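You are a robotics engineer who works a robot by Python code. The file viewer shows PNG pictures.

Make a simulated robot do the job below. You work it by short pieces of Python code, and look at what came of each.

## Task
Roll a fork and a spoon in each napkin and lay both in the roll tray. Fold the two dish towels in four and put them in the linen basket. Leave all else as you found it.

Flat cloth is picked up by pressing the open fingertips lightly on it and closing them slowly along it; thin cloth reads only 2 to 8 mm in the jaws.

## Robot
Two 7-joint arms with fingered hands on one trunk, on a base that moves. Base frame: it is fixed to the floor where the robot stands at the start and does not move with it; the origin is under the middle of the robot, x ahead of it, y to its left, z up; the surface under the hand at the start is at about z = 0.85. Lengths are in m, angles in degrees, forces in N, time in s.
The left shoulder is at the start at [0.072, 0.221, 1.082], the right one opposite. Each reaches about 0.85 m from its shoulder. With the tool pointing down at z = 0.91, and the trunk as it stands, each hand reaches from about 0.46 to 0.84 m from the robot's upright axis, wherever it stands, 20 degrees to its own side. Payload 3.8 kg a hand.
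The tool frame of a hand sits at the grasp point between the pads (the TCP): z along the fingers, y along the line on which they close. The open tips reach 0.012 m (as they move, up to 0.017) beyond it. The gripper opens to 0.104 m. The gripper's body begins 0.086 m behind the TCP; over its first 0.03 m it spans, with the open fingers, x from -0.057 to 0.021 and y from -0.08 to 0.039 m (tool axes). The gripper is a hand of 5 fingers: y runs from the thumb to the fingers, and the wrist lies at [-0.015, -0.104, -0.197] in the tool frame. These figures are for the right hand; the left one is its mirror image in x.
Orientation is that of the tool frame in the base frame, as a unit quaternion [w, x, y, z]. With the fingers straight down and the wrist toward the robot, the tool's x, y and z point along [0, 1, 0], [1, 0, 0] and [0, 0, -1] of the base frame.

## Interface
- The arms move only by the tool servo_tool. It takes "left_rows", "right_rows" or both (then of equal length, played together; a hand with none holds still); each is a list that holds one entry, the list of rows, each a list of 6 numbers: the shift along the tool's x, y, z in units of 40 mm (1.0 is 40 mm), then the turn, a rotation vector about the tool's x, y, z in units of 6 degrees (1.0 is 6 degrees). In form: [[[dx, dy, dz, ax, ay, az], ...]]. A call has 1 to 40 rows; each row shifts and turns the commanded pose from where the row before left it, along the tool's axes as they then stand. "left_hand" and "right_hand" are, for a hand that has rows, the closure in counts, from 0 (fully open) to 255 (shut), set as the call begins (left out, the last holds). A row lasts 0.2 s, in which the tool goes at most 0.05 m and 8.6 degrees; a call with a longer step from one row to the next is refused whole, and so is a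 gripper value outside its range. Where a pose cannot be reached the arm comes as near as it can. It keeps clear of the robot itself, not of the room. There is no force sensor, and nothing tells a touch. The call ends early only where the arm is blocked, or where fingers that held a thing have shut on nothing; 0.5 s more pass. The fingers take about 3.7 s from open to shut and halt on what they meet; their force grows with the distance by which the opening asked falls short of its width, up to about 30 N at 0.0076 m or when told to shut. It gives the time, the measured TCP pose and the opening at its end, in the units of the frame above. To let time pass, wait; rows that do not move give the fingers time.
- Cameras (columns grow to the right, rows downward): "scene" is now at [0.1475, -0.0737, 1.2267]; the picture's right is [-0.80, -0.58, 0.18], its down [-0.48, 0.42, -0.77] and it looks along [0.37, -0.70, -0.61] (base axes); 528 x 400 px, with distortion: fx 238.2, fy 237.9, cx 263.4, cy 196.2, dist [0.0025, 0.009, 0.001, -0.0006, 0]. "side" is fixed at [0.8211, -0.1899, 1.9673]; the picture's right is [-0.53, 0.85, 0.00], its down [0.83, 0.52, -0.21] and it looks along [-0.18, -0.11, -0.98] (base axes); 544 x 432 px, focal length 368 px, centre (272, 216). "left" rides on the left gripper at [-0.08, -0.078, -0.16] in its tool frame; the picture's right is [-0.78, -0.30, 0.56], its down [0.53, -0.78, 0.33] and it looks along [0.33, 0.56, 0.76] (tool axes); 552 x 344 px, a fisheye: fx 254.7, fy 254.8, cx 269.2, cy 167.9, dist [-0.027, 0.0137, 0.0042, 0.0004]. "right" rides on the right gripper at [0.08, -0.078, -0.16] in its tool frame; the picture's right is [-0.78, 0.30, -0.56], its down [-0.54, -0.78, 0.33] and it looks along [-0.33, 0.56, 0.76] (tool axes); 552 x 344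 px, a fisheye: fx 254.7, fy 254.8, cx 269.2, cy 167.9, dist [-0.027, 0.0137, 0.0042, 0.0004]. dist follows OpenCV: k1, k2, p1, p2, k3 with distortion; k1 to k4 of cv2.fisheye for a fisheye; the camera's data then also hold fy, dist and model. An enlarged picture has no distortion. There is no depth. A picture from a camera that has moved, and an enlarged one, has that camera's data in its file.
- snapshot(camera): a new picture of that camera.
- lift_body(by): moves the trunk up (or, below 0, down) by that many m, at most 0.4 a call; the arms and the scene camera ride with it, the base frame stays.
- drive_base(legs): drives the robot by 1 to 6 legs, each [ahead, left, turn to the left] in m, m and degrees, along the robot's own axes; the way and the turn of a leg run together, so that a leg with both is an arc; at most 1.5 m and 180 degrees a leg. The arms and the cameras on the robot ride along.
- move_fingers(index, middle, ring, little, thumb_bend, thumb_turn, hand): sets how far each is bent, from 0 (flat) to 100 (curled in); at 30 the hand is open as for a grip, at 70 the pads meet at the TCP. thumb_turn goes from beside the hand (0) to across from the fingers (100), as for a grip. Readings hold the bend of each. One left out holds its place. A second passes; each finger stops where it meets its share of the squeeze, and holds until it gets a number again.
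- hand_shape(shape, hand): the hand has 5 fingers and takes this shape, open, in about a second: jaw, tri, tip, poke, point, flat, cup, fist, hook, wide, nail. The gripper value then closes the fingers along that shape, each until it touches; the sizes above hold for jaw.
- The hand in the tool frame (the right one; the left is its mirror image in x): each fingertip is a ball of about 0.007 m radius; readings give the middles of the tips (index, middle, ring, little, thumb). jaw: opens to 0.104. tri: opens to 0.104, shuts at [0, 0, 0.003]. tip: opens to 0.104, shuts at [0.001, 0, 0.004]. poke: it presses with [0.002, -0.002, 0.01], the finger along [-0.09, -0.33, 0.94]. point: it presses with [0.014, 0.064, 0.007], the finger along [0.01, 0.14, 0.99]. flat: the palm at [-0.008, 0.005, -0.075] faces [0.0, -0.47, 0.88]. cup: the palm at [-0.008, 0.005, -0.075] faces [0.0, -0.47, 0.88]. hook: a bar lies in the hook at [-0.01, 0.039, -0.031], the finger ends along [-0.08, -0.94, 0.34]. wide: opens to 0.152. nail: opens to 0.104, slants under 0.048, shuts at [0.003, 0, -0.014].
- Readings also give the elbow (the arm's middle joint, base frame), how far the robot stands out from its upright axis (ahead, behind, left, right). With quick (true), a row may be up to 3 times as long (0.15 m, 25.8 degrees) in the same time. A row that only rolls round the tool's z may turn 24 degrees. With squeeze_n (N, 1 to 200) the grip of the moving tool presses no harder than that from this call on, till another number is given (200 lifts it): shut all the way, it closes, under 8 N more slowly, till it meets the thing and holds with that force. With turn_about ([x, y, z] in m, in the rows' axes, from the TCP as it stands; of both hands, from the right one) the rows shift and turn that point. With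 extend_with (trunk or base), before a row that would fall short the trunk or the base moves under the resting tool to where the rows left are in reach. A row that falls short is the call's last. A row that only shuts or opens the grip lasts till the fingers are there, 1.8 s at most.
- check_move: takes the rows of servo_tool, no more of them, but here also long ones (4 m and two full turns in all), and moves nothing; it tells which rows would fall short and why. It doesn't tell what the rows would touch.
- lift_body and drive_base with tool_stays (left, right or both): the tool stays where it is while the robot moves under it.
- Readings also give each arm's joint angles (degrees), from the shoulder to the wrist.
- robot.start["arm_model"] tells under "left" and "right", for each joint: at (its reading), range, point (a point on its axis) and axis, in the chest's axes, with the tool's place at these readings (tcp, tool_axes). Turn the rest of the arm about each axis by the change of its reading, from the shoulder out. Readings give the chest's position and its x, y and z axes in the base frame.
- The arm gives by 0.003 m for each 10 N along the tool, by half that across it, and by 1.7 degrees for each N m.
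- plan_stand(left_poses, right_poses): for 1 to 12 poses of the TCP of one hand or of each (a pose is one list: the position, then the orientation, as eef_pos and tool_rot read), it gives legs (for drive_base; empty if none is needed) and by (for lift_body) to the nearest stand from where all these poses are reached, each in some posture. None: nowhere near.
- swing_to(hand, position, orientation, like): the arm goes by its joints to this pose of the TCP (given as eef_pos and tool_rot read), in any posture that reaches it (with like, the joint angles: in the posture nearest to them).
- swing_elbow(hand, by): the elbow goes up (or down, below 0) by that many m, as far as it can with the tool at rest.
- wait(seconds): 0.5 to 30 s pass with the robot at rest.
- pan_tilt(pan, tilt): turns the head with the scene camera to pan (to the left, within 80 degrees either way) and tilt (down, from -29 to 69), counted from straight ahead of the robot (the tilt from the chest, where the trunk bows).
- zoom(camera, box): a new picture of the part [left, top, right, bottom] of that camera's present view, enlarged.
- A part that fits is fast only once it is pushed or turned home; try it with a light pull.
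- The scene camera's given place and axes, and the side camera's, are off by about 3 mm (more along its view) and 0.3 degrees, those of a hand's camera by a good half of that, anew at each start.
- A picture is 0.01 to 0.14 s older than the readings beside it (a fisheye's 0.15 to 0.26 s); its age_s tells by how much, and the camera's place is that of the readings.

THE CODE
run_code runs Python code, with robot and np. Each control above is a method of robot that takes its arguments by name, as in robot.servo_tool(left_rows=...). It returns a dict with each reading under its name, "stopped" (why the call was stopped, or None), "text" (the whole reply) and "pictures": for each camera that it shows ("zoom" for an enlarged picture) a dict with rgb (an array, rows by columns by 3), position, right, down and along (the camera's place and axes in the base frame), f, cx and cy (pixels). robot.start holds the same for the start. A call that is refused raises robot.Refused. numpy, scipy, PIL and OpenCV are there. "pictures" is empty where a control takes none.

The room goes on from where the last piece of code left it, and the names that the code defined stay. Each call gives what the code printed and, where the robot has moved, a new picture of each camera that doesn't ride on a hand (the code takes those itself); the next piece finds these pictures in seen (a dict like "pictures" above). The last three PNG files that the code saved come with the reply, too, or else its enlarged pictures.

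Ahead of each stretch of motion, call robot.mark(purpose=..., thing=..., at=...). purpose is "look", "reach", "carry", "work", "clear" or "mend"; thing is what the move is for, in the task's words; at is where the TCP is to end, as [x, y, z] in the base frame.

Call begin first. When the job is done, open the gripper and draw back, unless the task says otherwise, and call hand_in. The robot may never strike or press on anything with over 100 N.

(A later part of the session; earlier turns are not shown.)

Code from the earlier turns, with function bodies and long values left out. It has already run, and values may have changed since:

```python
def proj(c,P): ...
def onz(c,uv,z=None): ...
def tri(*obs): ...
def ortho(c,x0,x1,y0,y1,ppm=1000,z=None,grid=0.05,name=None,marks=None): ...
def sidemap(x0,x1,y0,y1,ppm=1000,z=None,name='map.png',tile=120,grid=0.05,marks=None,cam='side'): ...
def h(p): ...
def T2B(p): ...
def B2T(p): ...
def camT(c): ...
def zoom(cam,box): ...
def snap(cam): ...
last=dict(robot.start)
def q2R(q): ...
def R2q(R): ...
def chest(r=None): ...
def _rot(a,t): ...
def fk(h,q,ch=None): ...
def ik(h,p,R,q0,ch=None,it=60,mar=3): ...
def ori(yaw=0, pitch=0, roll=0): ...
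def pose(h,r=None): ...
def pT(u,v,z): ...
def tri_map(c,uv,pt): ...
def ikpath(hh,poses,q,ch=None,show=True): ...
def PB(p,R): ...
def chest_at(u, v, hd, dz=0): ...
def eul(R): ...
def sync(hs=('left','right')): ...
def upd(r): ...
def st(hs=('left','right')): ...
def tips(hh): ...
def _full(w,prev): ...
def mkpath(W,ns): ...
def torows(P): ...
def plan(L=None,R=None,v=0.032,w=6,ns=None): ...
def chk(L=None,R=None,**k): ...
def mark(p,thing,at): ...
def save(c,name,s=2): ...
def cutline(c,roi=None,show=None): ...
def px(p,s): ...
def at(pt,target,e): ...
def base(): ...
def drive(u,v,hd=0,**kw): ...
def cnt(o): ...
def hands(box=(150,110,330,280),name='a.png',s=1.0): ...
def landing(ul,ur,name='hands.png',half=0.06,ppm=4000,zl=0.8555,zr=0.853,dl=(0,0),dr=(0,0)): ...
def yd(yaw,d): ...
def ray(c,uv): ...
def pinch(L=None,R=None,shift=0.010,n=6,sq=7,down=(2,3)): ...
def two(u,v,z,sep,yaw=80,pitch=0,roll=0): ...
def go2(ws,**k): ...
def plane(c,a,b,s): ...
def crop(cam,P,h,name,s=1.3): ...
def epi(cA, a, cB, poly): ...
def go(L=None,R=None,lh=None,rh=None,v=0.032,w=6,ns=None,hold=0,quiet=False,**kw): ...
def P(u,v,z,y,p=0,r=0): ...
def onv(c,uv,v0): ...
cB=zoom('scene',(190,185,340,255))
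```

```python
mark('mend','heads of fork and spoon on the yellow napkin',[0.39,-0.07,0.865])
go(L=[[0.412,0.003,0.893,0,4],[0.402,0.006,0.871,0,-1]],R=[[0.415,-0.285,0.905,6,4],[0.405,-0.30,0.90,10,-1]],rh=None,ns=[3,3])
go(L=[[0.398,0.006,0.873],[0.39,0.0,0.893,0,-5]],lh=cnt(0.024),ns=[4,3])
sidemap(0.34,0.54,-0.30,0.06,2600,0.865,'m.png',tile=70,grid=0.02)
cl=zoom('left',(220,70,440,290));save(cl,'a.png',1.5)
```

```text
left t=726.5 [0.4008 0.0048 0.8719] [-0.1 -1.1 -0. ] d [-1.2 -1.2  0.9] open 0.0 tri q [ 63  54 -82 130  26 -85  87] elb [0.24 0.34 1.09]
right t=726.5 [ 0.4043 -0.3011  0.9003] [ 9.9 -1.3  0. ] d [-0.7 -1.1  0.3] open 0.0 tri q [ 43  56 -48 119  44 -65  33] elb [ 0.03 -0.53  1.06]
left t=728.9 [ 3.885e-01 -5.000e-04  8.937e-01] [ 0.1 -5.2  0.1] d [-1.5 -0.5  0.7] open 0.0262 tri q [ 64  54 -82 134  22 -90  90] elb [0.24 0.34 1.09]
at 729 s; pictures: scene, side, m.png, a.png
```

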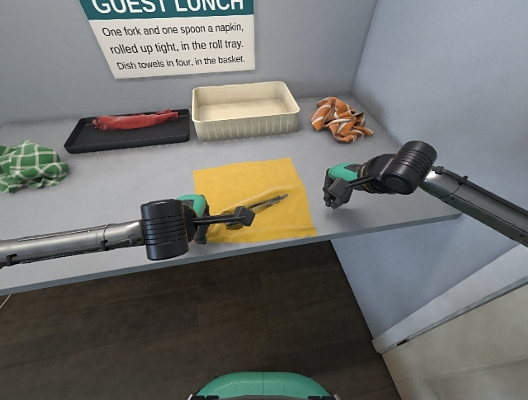

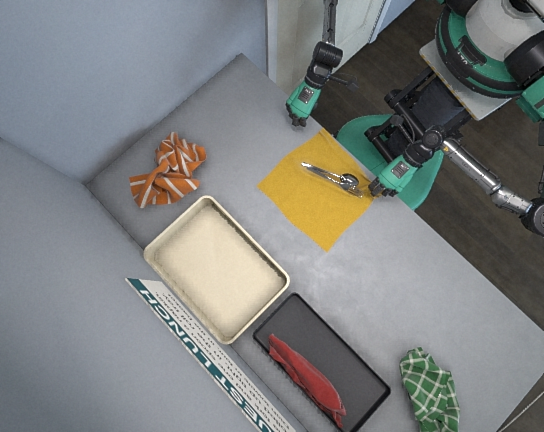

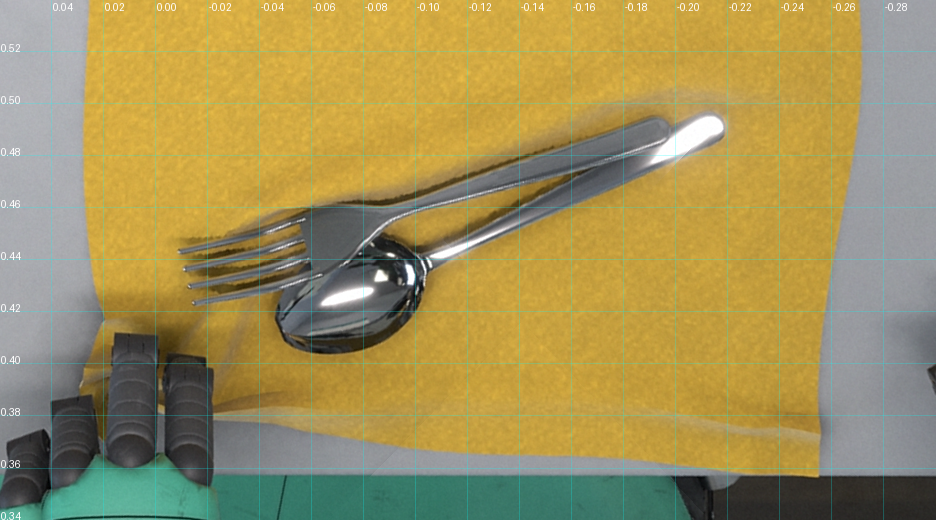

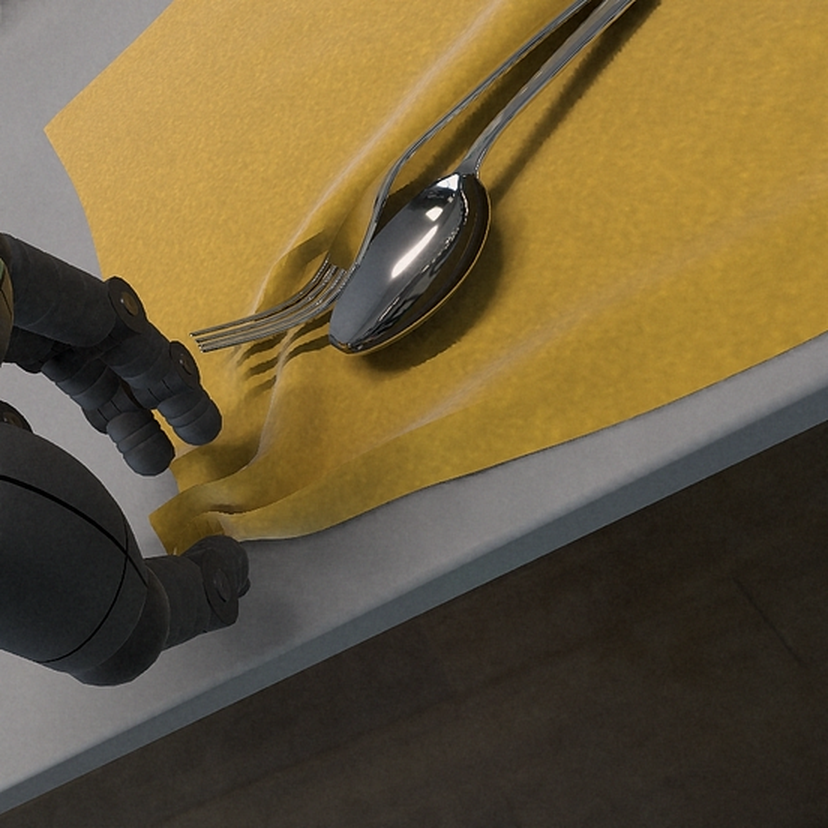

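```python
go(L=[[0.386,-0.035,0.893,-2,-8],[0.388,-0.07,0.88,-4,-10],[0.389,-0.07,0.865,-4,-10]],lh=cnt(0.004),ns=[3,3,3])
go(L=[[0.395,-0.0705,0.8655,-4,-9],[0.415,-0.072,0.8672,-4,-6]],lh=cnt(0.054),ns=[1,7],hold=2)
cl=zoom('left',(200,50,440,290));save(cl,'a.png',1.5)
sidemap(0.34,0.56,-0.30,0.06,2600,0.865,'m.png',tile=70,grid=0.02)
```

```text
left t=730.9 [ 0.3878 -0.0712  0.8677] [ -3.7 -10.   -0.1] d [-1.2 -1.2  2.7] open 0.0027 tri q [ 62  40 -87 126  11 -92  92] elb [0.26 0.28 1.06]
left t=733.4 [ 0.4139 -0.0727  0.8684] [-4. -6.  0.] d [-1.1 -0.7  1.2] open 0.0519 tri q [ 64  39 -84 121  19 -88  87] elb [0.27 0.28 1.07]
at 734 s; pictures: scene, side, a.png, m.png
```

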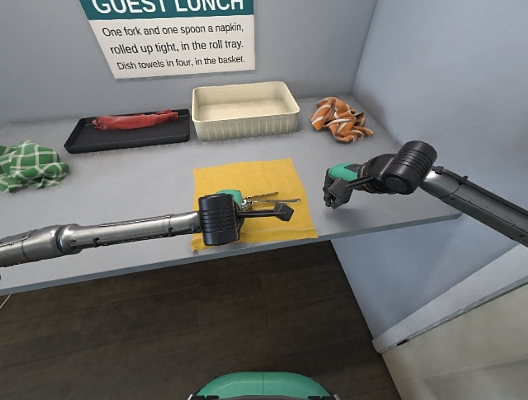

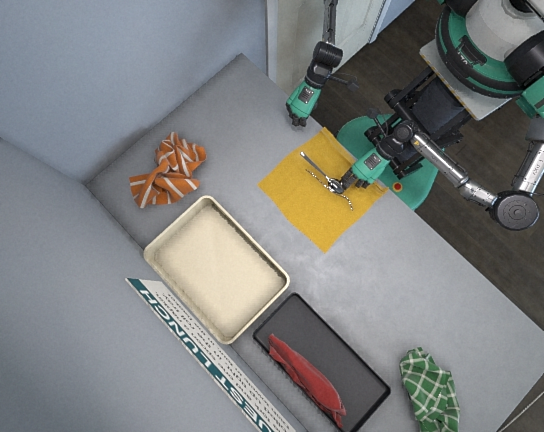

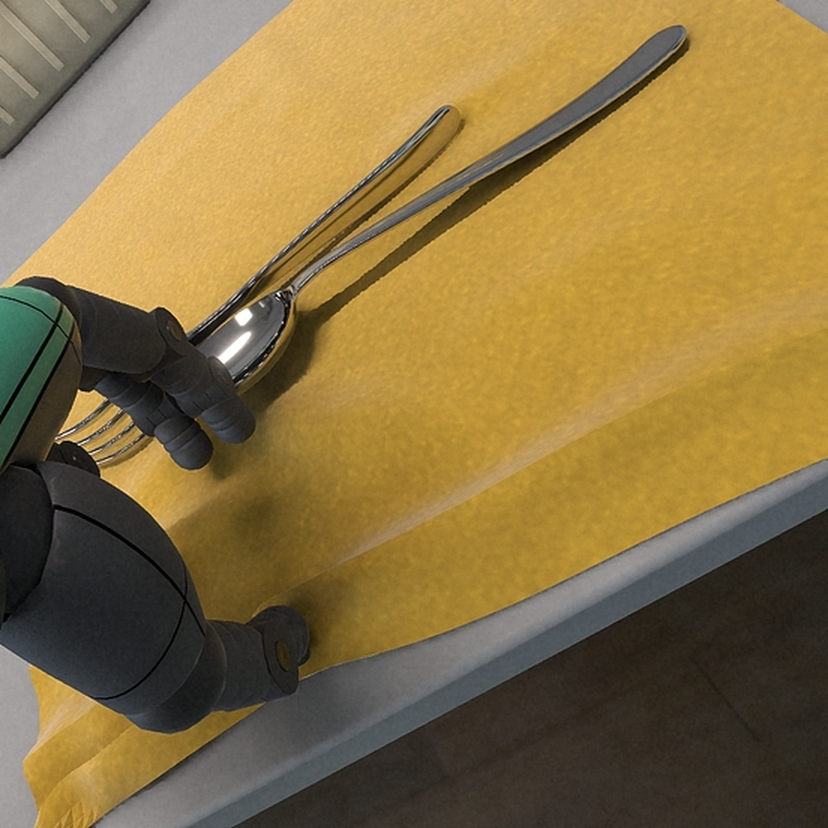

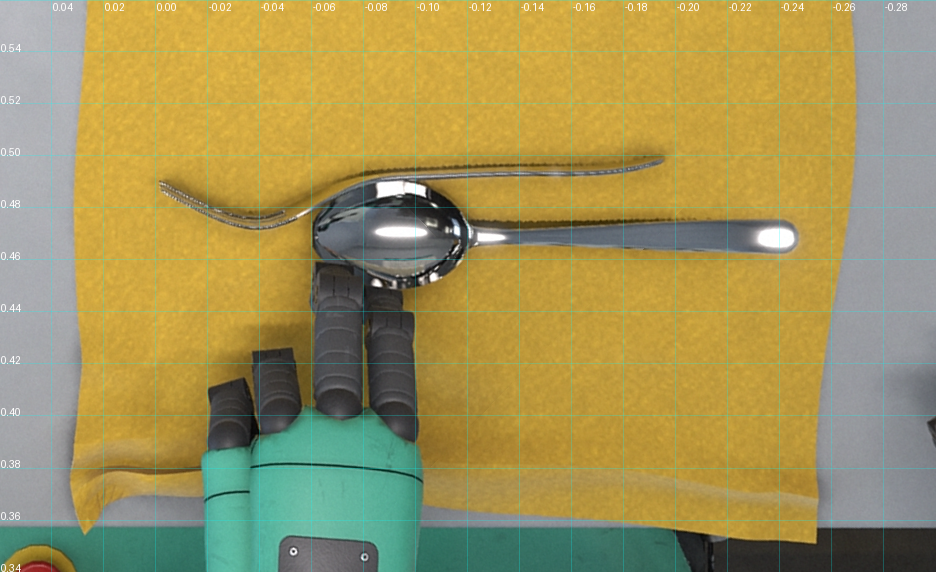

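```python
mark('mend','fork on the yellow napkin',[0.476,-0.03,0.868])
go(L=[[0.409,-0.071,0.882,-3,-5],[0.43,-0.05,0.905,-2,-3],[0.476,-0.028,0.903,0,0]],lh=cnt(0.04),ns=[2,3,3])
sidemap(0.42,0.54,-0.28,0.05,2900,0.865,'m.png',tile=70,grid=0.02)
landing(1,None,zl=0.868)
```

```text
left t=735.8 [ 0.4756 -0.0289  0.9039] [-0.1 -0.3 -0.2] d [-0.4 -0.9  0.9] open 0.0403 tri q [ 68  44 -75 114  34 -85  78] elb [0.27 0.3  1.09]
at 736 s; pictures: scene, side, m.png, hands.png
```

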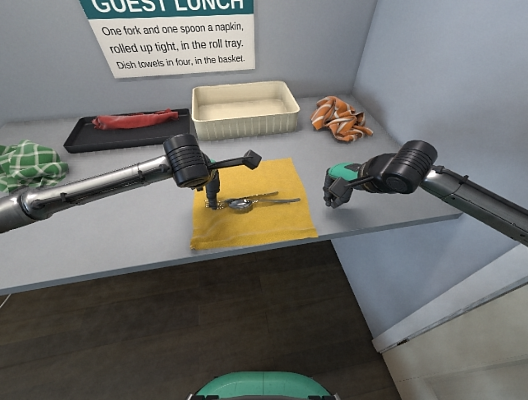

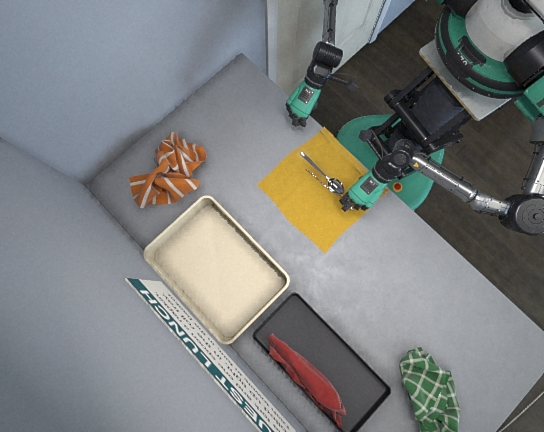

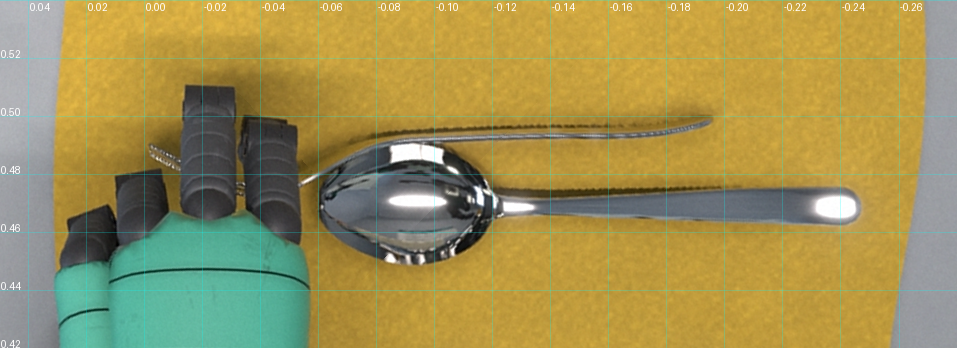

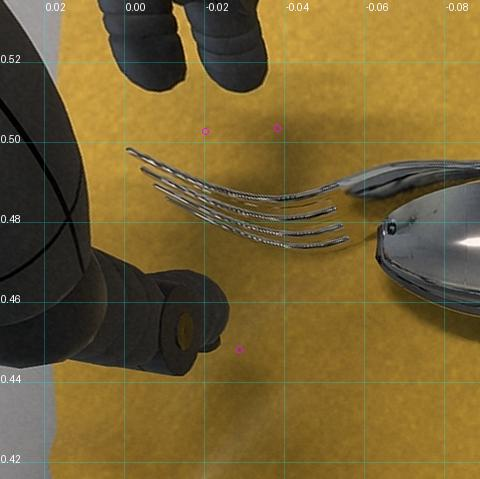

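```python
go(L=[[0.479,-0.038,0.89],[0.481,-0.039,0.8735]],ns=[2,3])
go(L=[[]],lh=255,squeeze_n=7,ns=[1],hold=7)
go(L=[[0.483,-0.038,0.885],[0.485,-0.02,0.912]],lh=255,squeeze_n=12,ns=[3,3])
cl=zoom('left',(200,50,440,290));save(cl,'a.png',1.5)
cB=zoom('scene',(180,160,330,250));save(cB,'b.png',1.8)
```

```text
left t=737.2 [ 0.4805 -0.0394  0.8742] [-0.1 -0.3 -0.1] d [-0.5 -0.4  0.7] open 0.0403 tri q [ 67  42 -78 110  31 -82  79] elb [0.27 0.29 1.08]
left t=740.8 [ 0.4805 -0.0393  0.8744] [-0.1 -0.3 -0.2] d [-0.5 -0.3  0.9] open 0.0015 tri q [ 67  42 -78 110  31 -82  79] elb [0.27 0.29 1.08]
left t=742.5 [ 0.4843 -0.0206  0.9125] [-0.2 -0.3 -0.2] d [-0.7 -0.6  0.5] open 0.0023 tri q [ 69  46 -75 113  36 -84  76] elb [0.27 0.31 1.1 ]
at 742 s; pictures: scene, side, a.png, b.png
```

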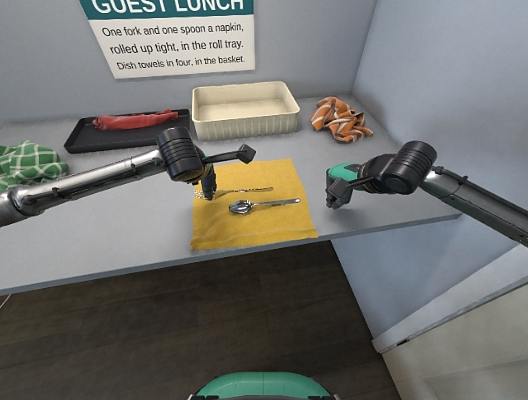

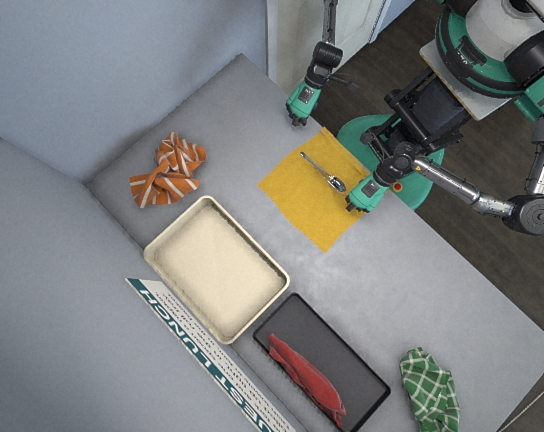

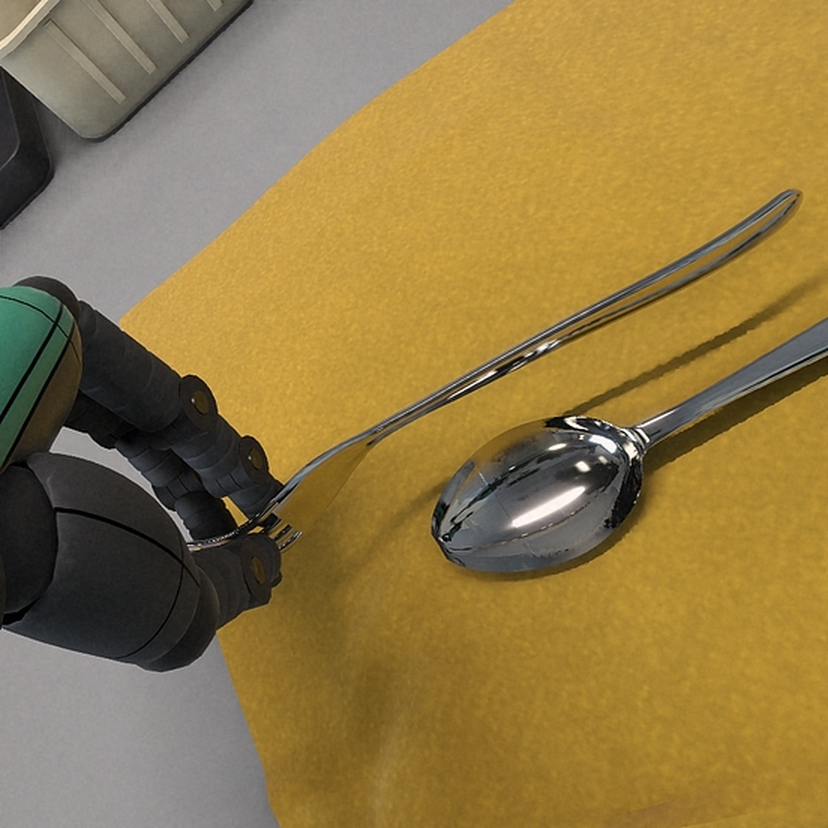

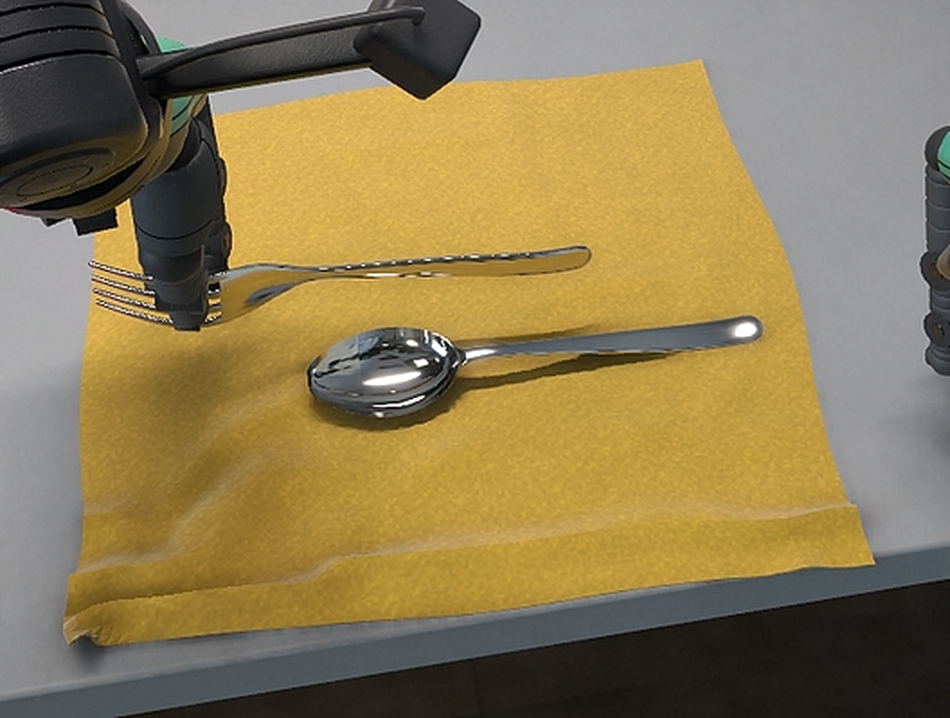

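```python
mark('mend','spoon on the yellow napkin',[0.466,-0.088,0.871])
go(L=[[0.485,0.06,0.92,-3],[0.48,0.135,0.92,-5]],R=[[0.44,-0.23,0.905,6,0],[0.466,-0.143,0.895,2,0]],rh=cnt(0.016),ns=[4,4],hold=1)
landing(None,1,zr=0.868)
print(tips('right')[[0,1,4]].round(4))
```

```text
left t=744.7 [0.4784 0.1349 0.9214] [-4.8  0.1  0.3] d [-1.6 -0.1  1.4] open 0.0019 tri q [ 65  76 -70 123  47 -64  60] elb [0.17 0.41 1.15]
right t=744.7 [ 0.4652 -0.1438  0.8959] [ 2.1 -0.2  0. ] d [-0.8 -0.8  0.9] open 0.0166 tri q [ 54  23 -60 102  26 -82  49] elb [ 0.15 -0.4   1.02]
[[ 0.4798 -0.1351  0.8927]
 [ 0.4807 -0.1528  0.8917]
 [ 0.449  -0.144   0.8928]]
at 745 s; pictures: scene, side, hands.png
```

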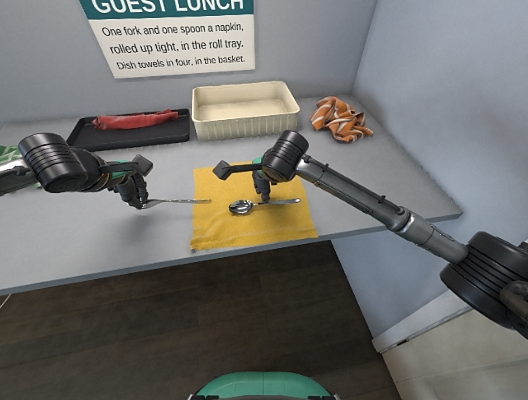

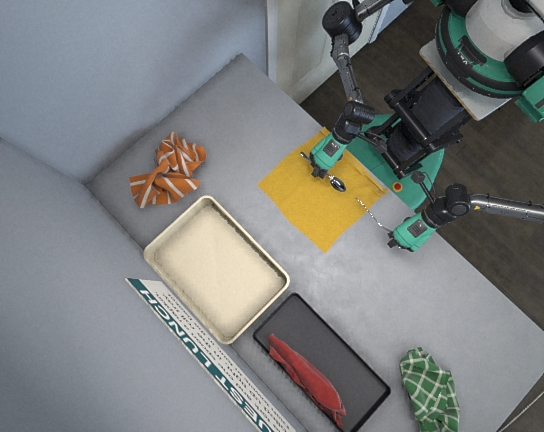

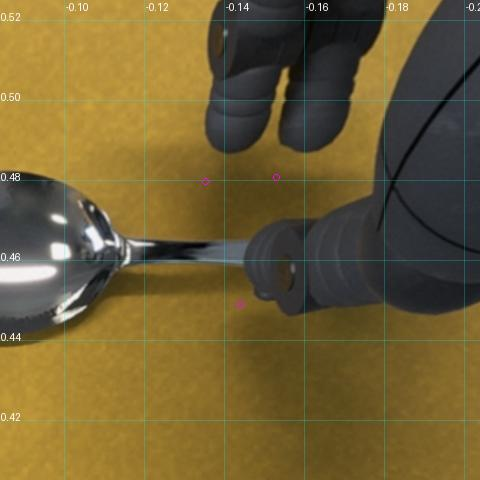

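```python
go(R=[[0.4638,-0.141,0.88],[0.4638,-0.133,0.8705],[0.4638,-0.086,0.8705]],rh=cnt(0.0125),ns=[2,2,6])
go(R=[[0.4638,-0.096,0.873],[0.46,-0.115,0.893],[0.42,-0.23,0.90,10,-1]],rh=cnt(0.036),ns=[3,2,4])
sidemap(0.34,0.56,-0.30,0.18,2000,0.865,'m.png',tile=70,grid=0.02)
cB=zoom('scene',(120,160,330,260));save(cB,'b.png',1.8)
cA=zoom('side',(345,185,415,250));save(cA,'a.png',1.5)
```

```text
right t=747.0 [ 0.4631 -0.087   0.8711] [ 2.  -0.  -0.2] d [-0.7 -1.   0.6] open 0.0134 tri q [ 54  14 -65  96  20 -82  53] elb [ 0.16 -0.36  1.01]
right t=749.2 [ 0.4184 -0.231   0.9004] [ 9.9 -1.4 -0.2] d [-1.6 -1.   0.4] open 0.0351 tri q [ 48  44 -54 117  36 -73  39] elb [ 0.08 -0.49  1.04]
at 749 s; pictures: scene, side, m.png, b.png, a.png
```

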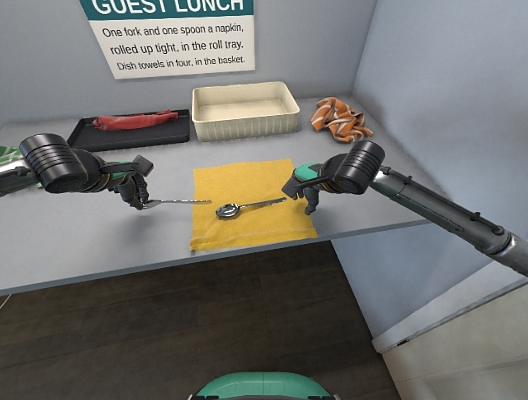

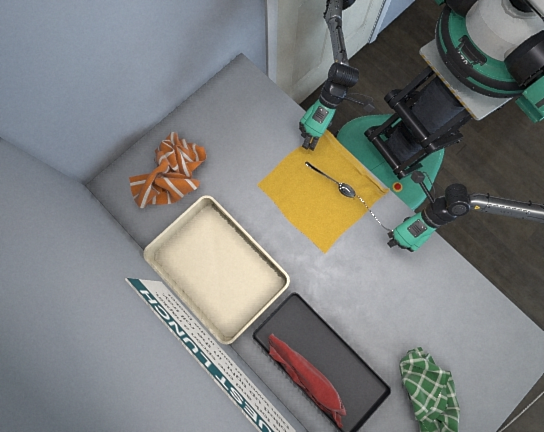

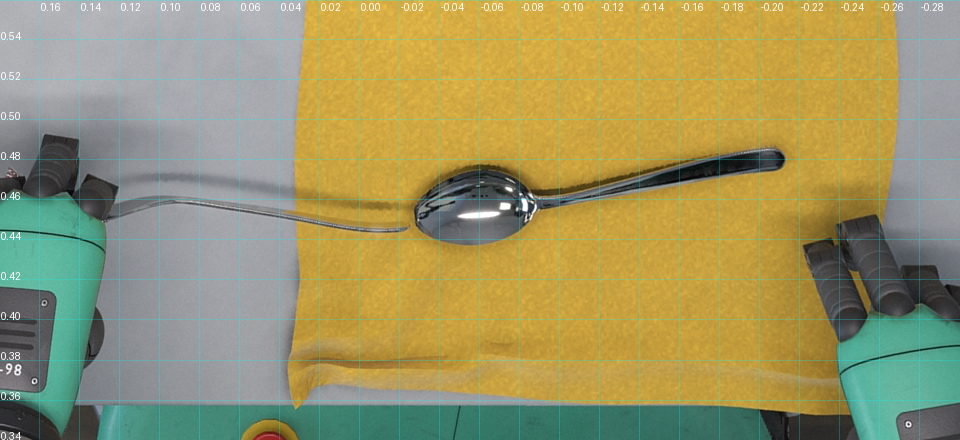

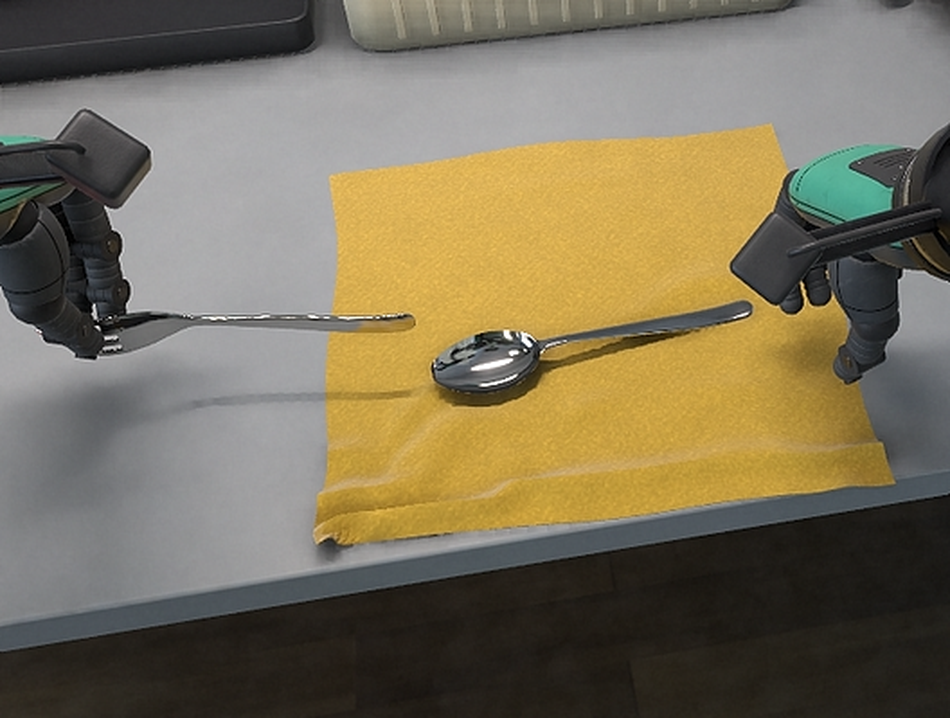

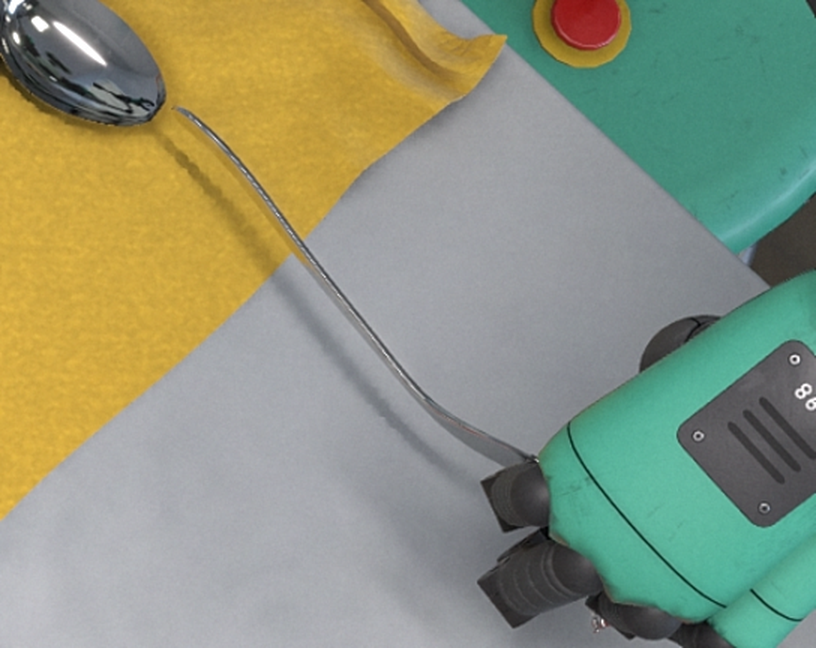

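```python
fe=tri((cA,px((176,108),1.5)),(cB,px((414,321),1.8)));fn=tri((cA,px((425,400),1.5)),(cB,px((190,321),1.8)));print(fe,fn)
p,R_=pose('left');e_=R_.T@(fe[0]-p);n_=R_.T@(fn[0]-p);print(e_.round(4),n_.round(4))
for y,pt,r in [(9,-50,0),(9,-50,-3),(12,-50,-3),(12,-45,-5)]:
    Rn=ori(y,pt,r);T0=np.array([0.455,-0.058,0.879]);print(y,pt,r,(T0+Rn@e_).round(3),(T0+Rn@n_).round(3))
ch=chest_at(*base());qL=np.array(last['left_joint angles'])
ikpath('left',[P(0.46,0.03,0.91,3,-25),P(0.455,-0.058,0.879,10,-48)],qL,ch);
```

```text
(array([ 0.46117042, -0.02373354,  0.90556789]), array([0.0009, 0.0009])) (array([0.47645238, 0.08761483, 0.91216992]), array([0.0009, 0.0009]))
[-0.1596 -0.0036  0.0151] [-0.0473  0.0023  0.0092]
9 -50 0 [ 0.489 -0.214  0.867] [ 0.471 -0.103  0.875]
9 -50 -3 [ 0.483 -0.216  0.872] [ 0.469 -0.104  0.876]
12 -50 -3 [ 0.491 -0.214  0.872] [ 0.471 -0.103  0.876]
12 -45 -5 [ 0.487 -0.215  0.876] [ 0.47  -0.104  0.877]
[0.46 0.03 0.91] err 0.0000 worst 0.0000 [ 56.  57. -79. 131.  -3. -85.  91.] elbow [0.22 0.36 1.08]
[ 0.455 -0.058  0.879] err 0.0000 worst 0.0000 [  51.   30.  -92.  109.  -37. -103.  100.] elbow [0.24 0.24 1.  ]
at 749 s; pictures: none, as the robot has not moved
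```

```python
mark('carry','fork for the yellow napkin',[0.453,-0.059,0.882])
go(L=[[0.465,0.04,0.918,2,-25,-1],[0.453,-0.05,0.903,8,-47,-3],[0.452,-0.059,0.882,8,-50,-3]],R=[[0.405,-0.27,0.90,10,-1],[0.395,-0.29,0.895,10,-2],[]],ns=[5,5,3])
sidemap(0.40,0.54,-0.26,0.04,3000,0.87,'m.png',tile=70,grid=0.02)
cl=zoom('left',(220,80,400,260));save(cl,'a.png',1.5)
```

```text
left t=752.2 [ 0.4506 -0.0591  0.8825] [  8.1 -49.9  -2.9] d [-1.4 -0.1  0.5] open 0.0004 tri q [  50   33  -93  112  -41 -100  102] elb [0.24 0.25 1.01]
right t=752.2 [ 0.3943 -0.2912  0.8952] [10.  -1.9 -0.2] d [-0.7 -1.2  0.2] open 0.0351 tri q [ 42  57 -50 122  42 -65  36] elb [ 0.03 -0.53  1.06]
at 752 s; pictures: scene, side, m.png, a.png
```

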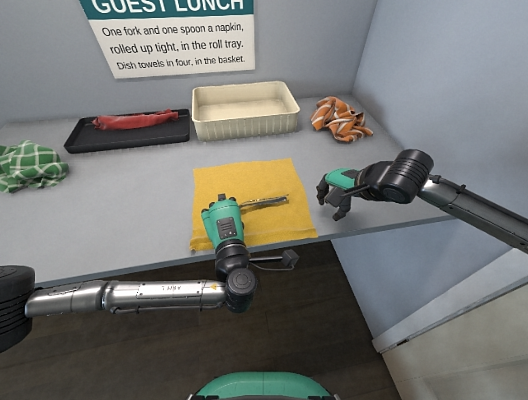

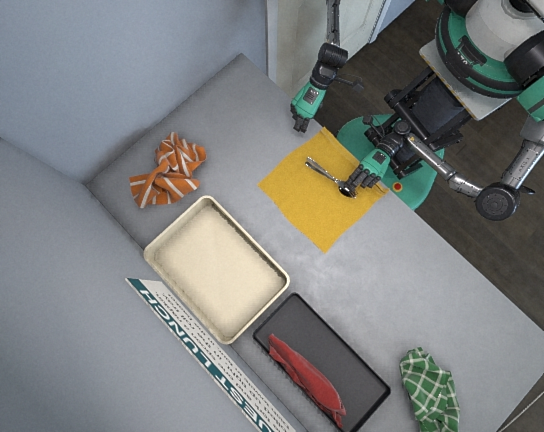

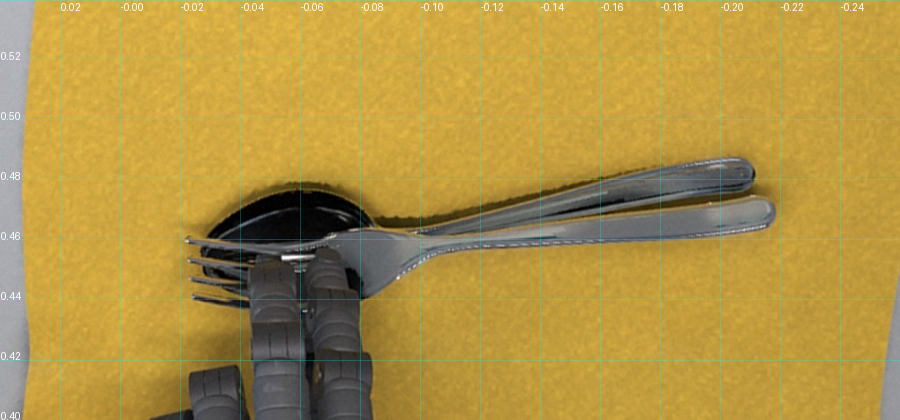

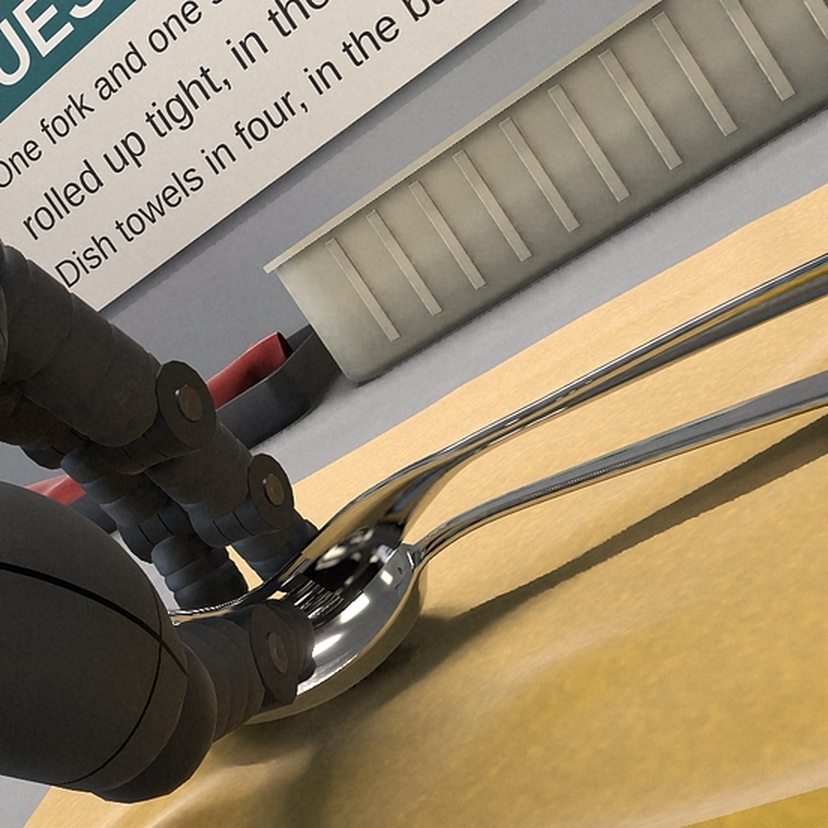

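```python
mark('clear','fork for the yellow napkin',[0.40,0.0,0.90])
go(L=[[0.455,-0.059,0.882]],ns=[1],quiet=True)
go(L=[[0.460,-0.059,0.888],[0.441,-0.061,0.895],[0.41,-0.05,0.905,6,-40,-2],[0.397,0.015,0.895,0,-2,0]],lh=cnt(0.016),ns=[3,3,3,7])
sidemap(0.33,0.54,-0.29,0.06,2700,0.862,'m.png',tile=70,grid=0.02)
cl=zoom('left',(220,50,440,290));save(cl,'a.png',1.5)
```

```text
left t=756.5 [0.3961 0.0151 0.8959] [ 0.1 -2.4  0. ] d [-0.9  0.1  0.9] open 0.016 tri q [ 54  56 -69 134  25 -90  82] elb [0.22 0.35 1.07]
at 757 s; pictures: scene, side, m.png, a.png
```

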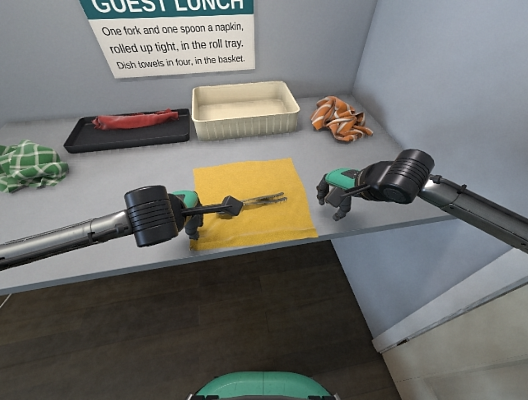

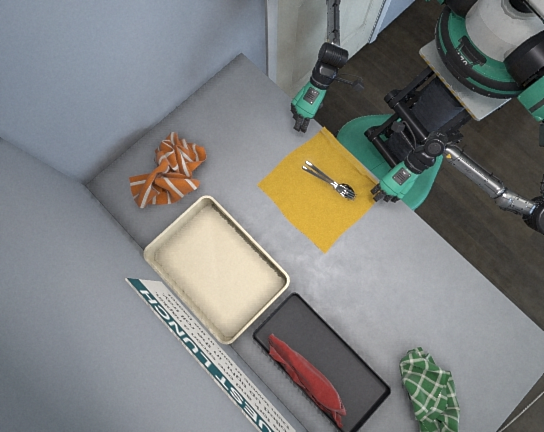

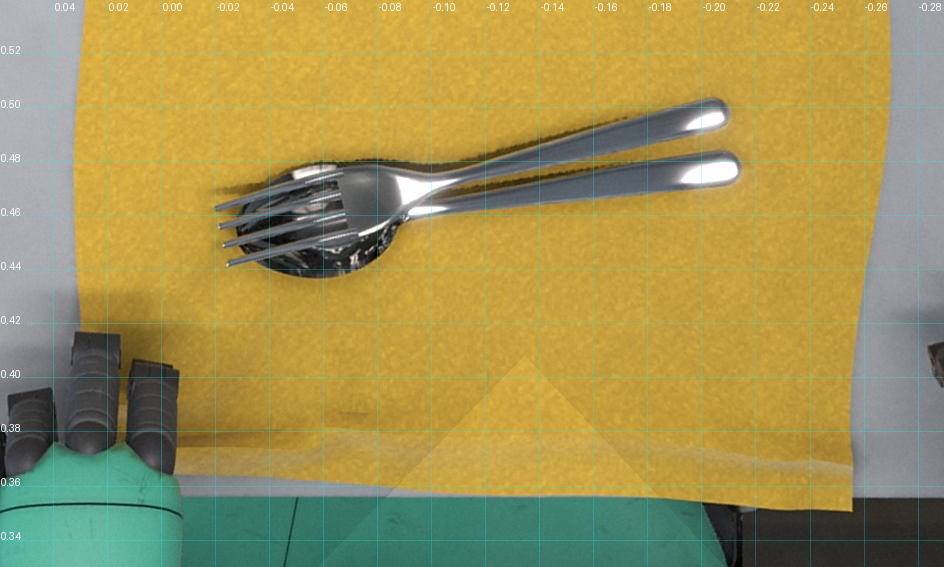

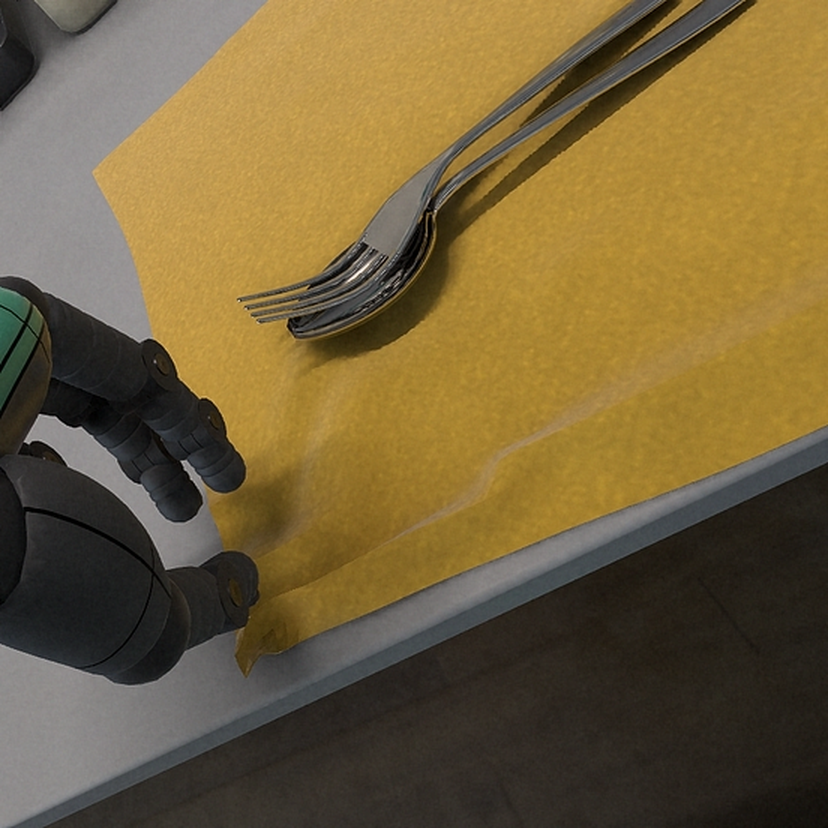

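```python
mark('reach','near corners of the yellow napkin',[0.388,-0.237,0.862])
go(L=[[0.398,0.015,0.884,0,-1.5]],R=[[0.389,-0.237,0.88,2,-1.5]],lh=cnt(0.038),rh=cnt(0.038),ns=[5],hold=1)
landing(1,1,zl=0.857,zr=0.854)
```

```text
left t=758.0 [0.3971 0.0142 0.8851] [ 0.1 -1.8  0. ] d [-0.9 -0.8  1.1] open 0.037 tri q [ 53  55 -69 132  24 -89  82] elb [0.22 0.35 1.07]
right t=758.0 [ 0.3878 -0.2385  0.8804] [ 2.  -1.7 -0.2] d [-1.2 -1.5  0.4] open 0.0376 tri q [ 41  46 -54 123  27 -76  50] elb [ 0.05 -0.49  1.02]
at 758 s; pictures: scene, side, hands.png
```

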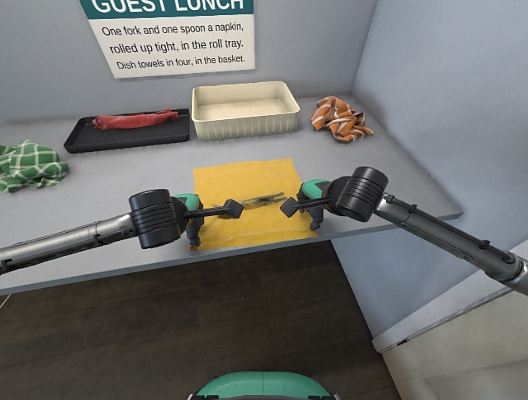

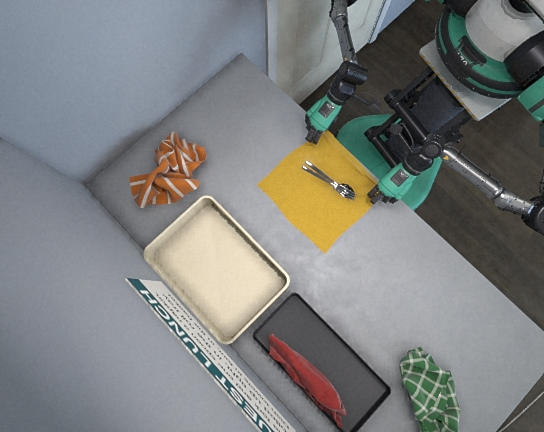

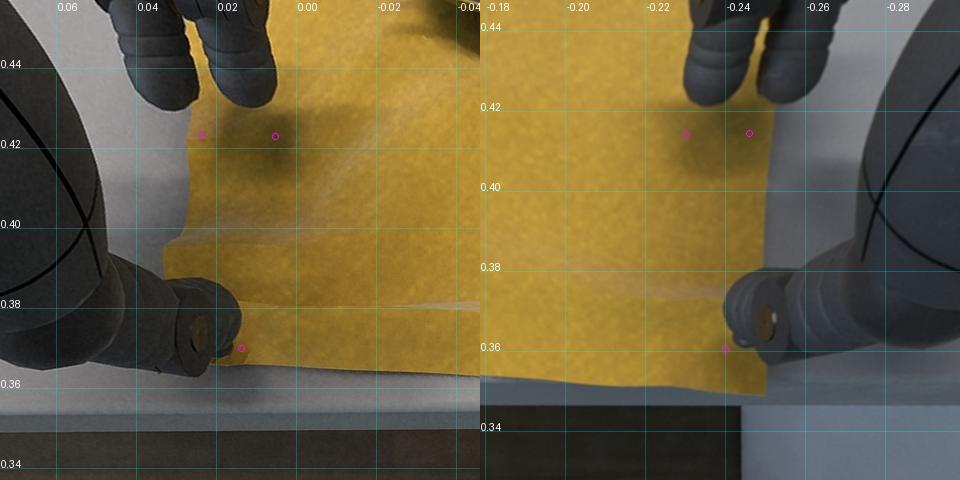

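```python
pinch(L=[0.400,0.014,0.864,0,-1.5,0],R=[0.389,-0.235,0.8618,2,-1.5,0],shift=0.010,n=8)
mark('work','yellow napkin: near edge over the cutlery',[0.50,-0.235,0.875])
go(L=[[0.411,0.014,0.875,0,0],[0.42,0.014,0.898,0,6]],R=[[0.401,-0.235,0.873,2,0],[0.412,-0.235,0.896,2,6]],lh=255,rh=255,squeeze_n=18,ns=[3,3])
hands((110,70,330,280))
```

```text
left t=759.5 [0.399  0.0141 0.8662] [ 0.1 -1.8  0. ] d [-1.   0.1  2.2] open 0.0374 tri q [ 51  54 -71 130  21 -86  82] elb [0.22 0.35 1.06]
right t=759.5 [ 0.3876 -0.2362  0.8648] [ 2.  -1.7 -0.2] d [-1.4 -1.2  3. ] open 0.0384 tri q [ 41  46 -56 122  26 -74  51] elb [ 0.05 -0.49  1.02]
left t=763.6 [0.4085 0.0131 0.8668] [ 0.1 -2.   0.1] d [-1.5 -0.9  2.8] open 0.0 tri q [ 52  54 -70 129  22 -86  81] elb [0.22 0.35 1.06]
right t=763.6 [ 0.3979 -0.2357  0.8641] [ 2.  -1.8 -0.1] d [-1.1 -1.1  2.3] open 0.0 tri q [ 42  45 -56 120  26 -74  50] elb [ 0.06 -0.49  1.02]
left t=765.3 [0.4191 0.0134 0.8993] [ 0.1  6.  -0. ] d [-0.9 -0.6  1.3] open 0.0 tri q [ 56  52 -64 125  37 -89  75] elb [0.23 0.34 1.08]
right t=765.3 [ 0.4107 -0.2361  0.8969] [2.1 5.6 0. ] d [-1.3 -1.1  0.9] open 0.0 tri q [ 49  40 -53 115  37 -83  44] elb [ 0.09 -0.48  1.03]
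at 765 s; pictures: scene, side, a.png
```

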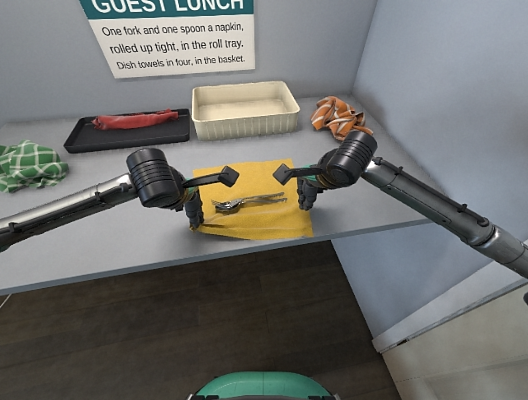

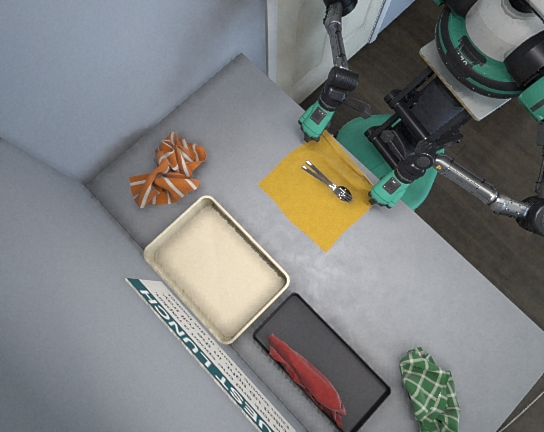

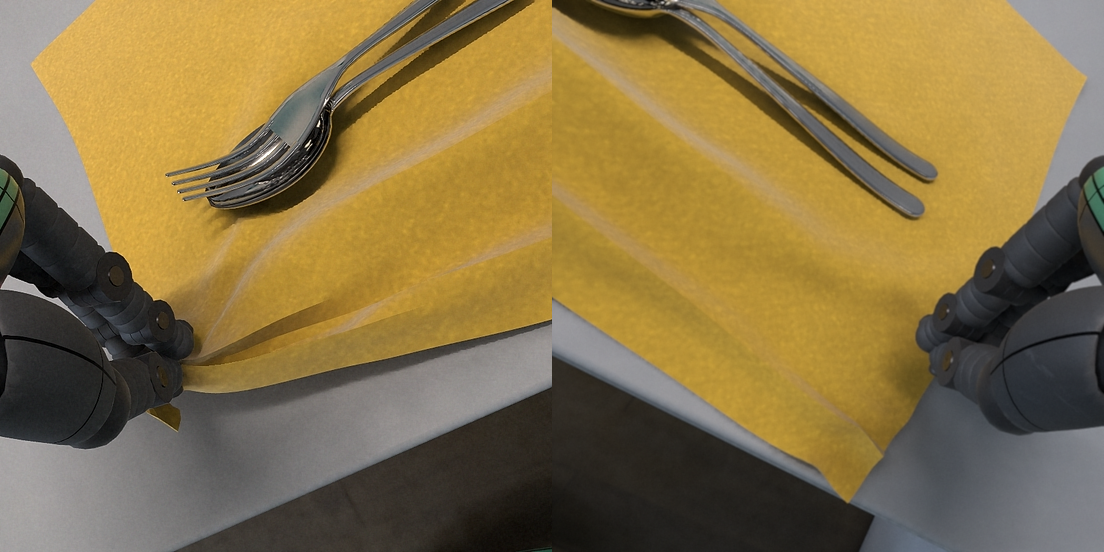

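```python
mark('mend','near right corner of the yellow napkin',[0.39,-0.235,0.861])
go(R=[[0.391,-0.234,0.879,2,-3.5]],L=[[0.414,0.013,0.885,0,3]],rh=cnt(0.042),lh=255,ns=[7],hold=1)
landing(None,1,zr=0.854)
print(tips('right')[[0,1,4]].round(4))
```

```text
left t=767.3 [0.413  0.0129 0.8862] [ 0.1  3.2 -0.1] d [-1.  -0.1  1.2] open 0.0 tri q [ 55  53 -67 127  32 -88  78] elb [0.23 0.34 1.07]
right t=767.3 [ 0.3895 -0.2355  0.8793] [ 2.  -3.6  0. ] d [-1.5 -1.5  0.3] open 0.0435 tri q [ 41  46 -54 124  25 -74  51] elb [ 0.05 -0.49  1.02]
[[ 0.4169 -0.2256  0.8774]
 [ 0.4183 -0.2435  0.8778]
 [ 0.3611 -0.2361  0.8744]]
at 767 s; pictures: scene, side, hands.png
```

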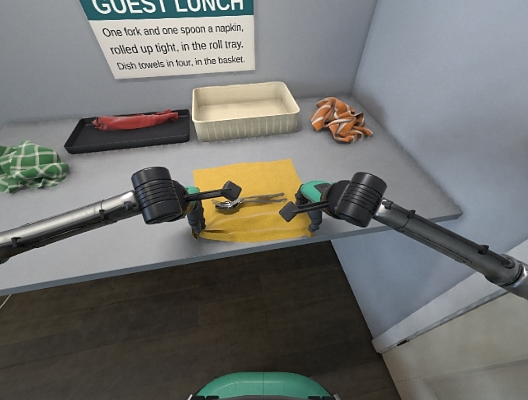

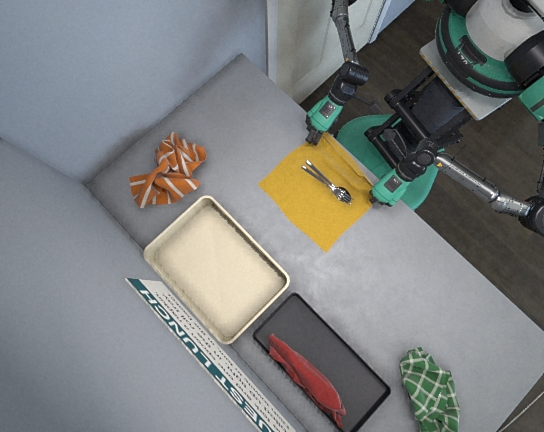

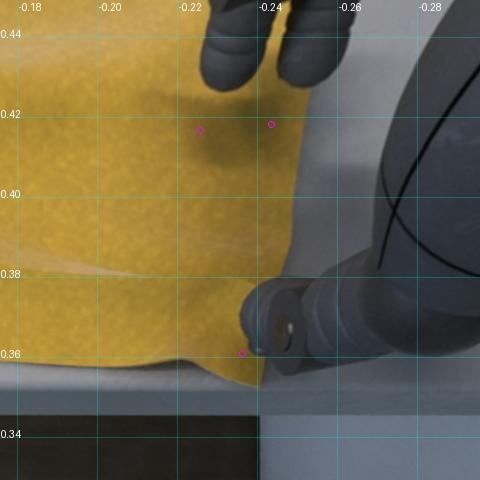

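```python
pinch(R=[0.396,-0.229,0.861,2,-2.8,0],shift=0.008,n=8)
cr=zoom('right',(220,140,320,250));save(cr,'a.png',1.3)
```

```text
right t=768.5 [ 0.395  -0.2294  0.8658] [ 2.  -3.2  0.2] d [-1.  -0.4  4.8] open 0.0435 tri q [ 40  44 -56 121  24 -73  51] elb [ 0.06 -0.49  1.02]
right t=772.2 [ 0.4023 -0.2293  0.8652] [ 2.  -3.2  0.2] d [-1.7 -0.6  4.2] open 0.0 tri q [ 41  44 -56 120  24 -73  50] elb [ 0.06 -0.48  1.02]
at 773 s; pictures: scene, side, a.png
```

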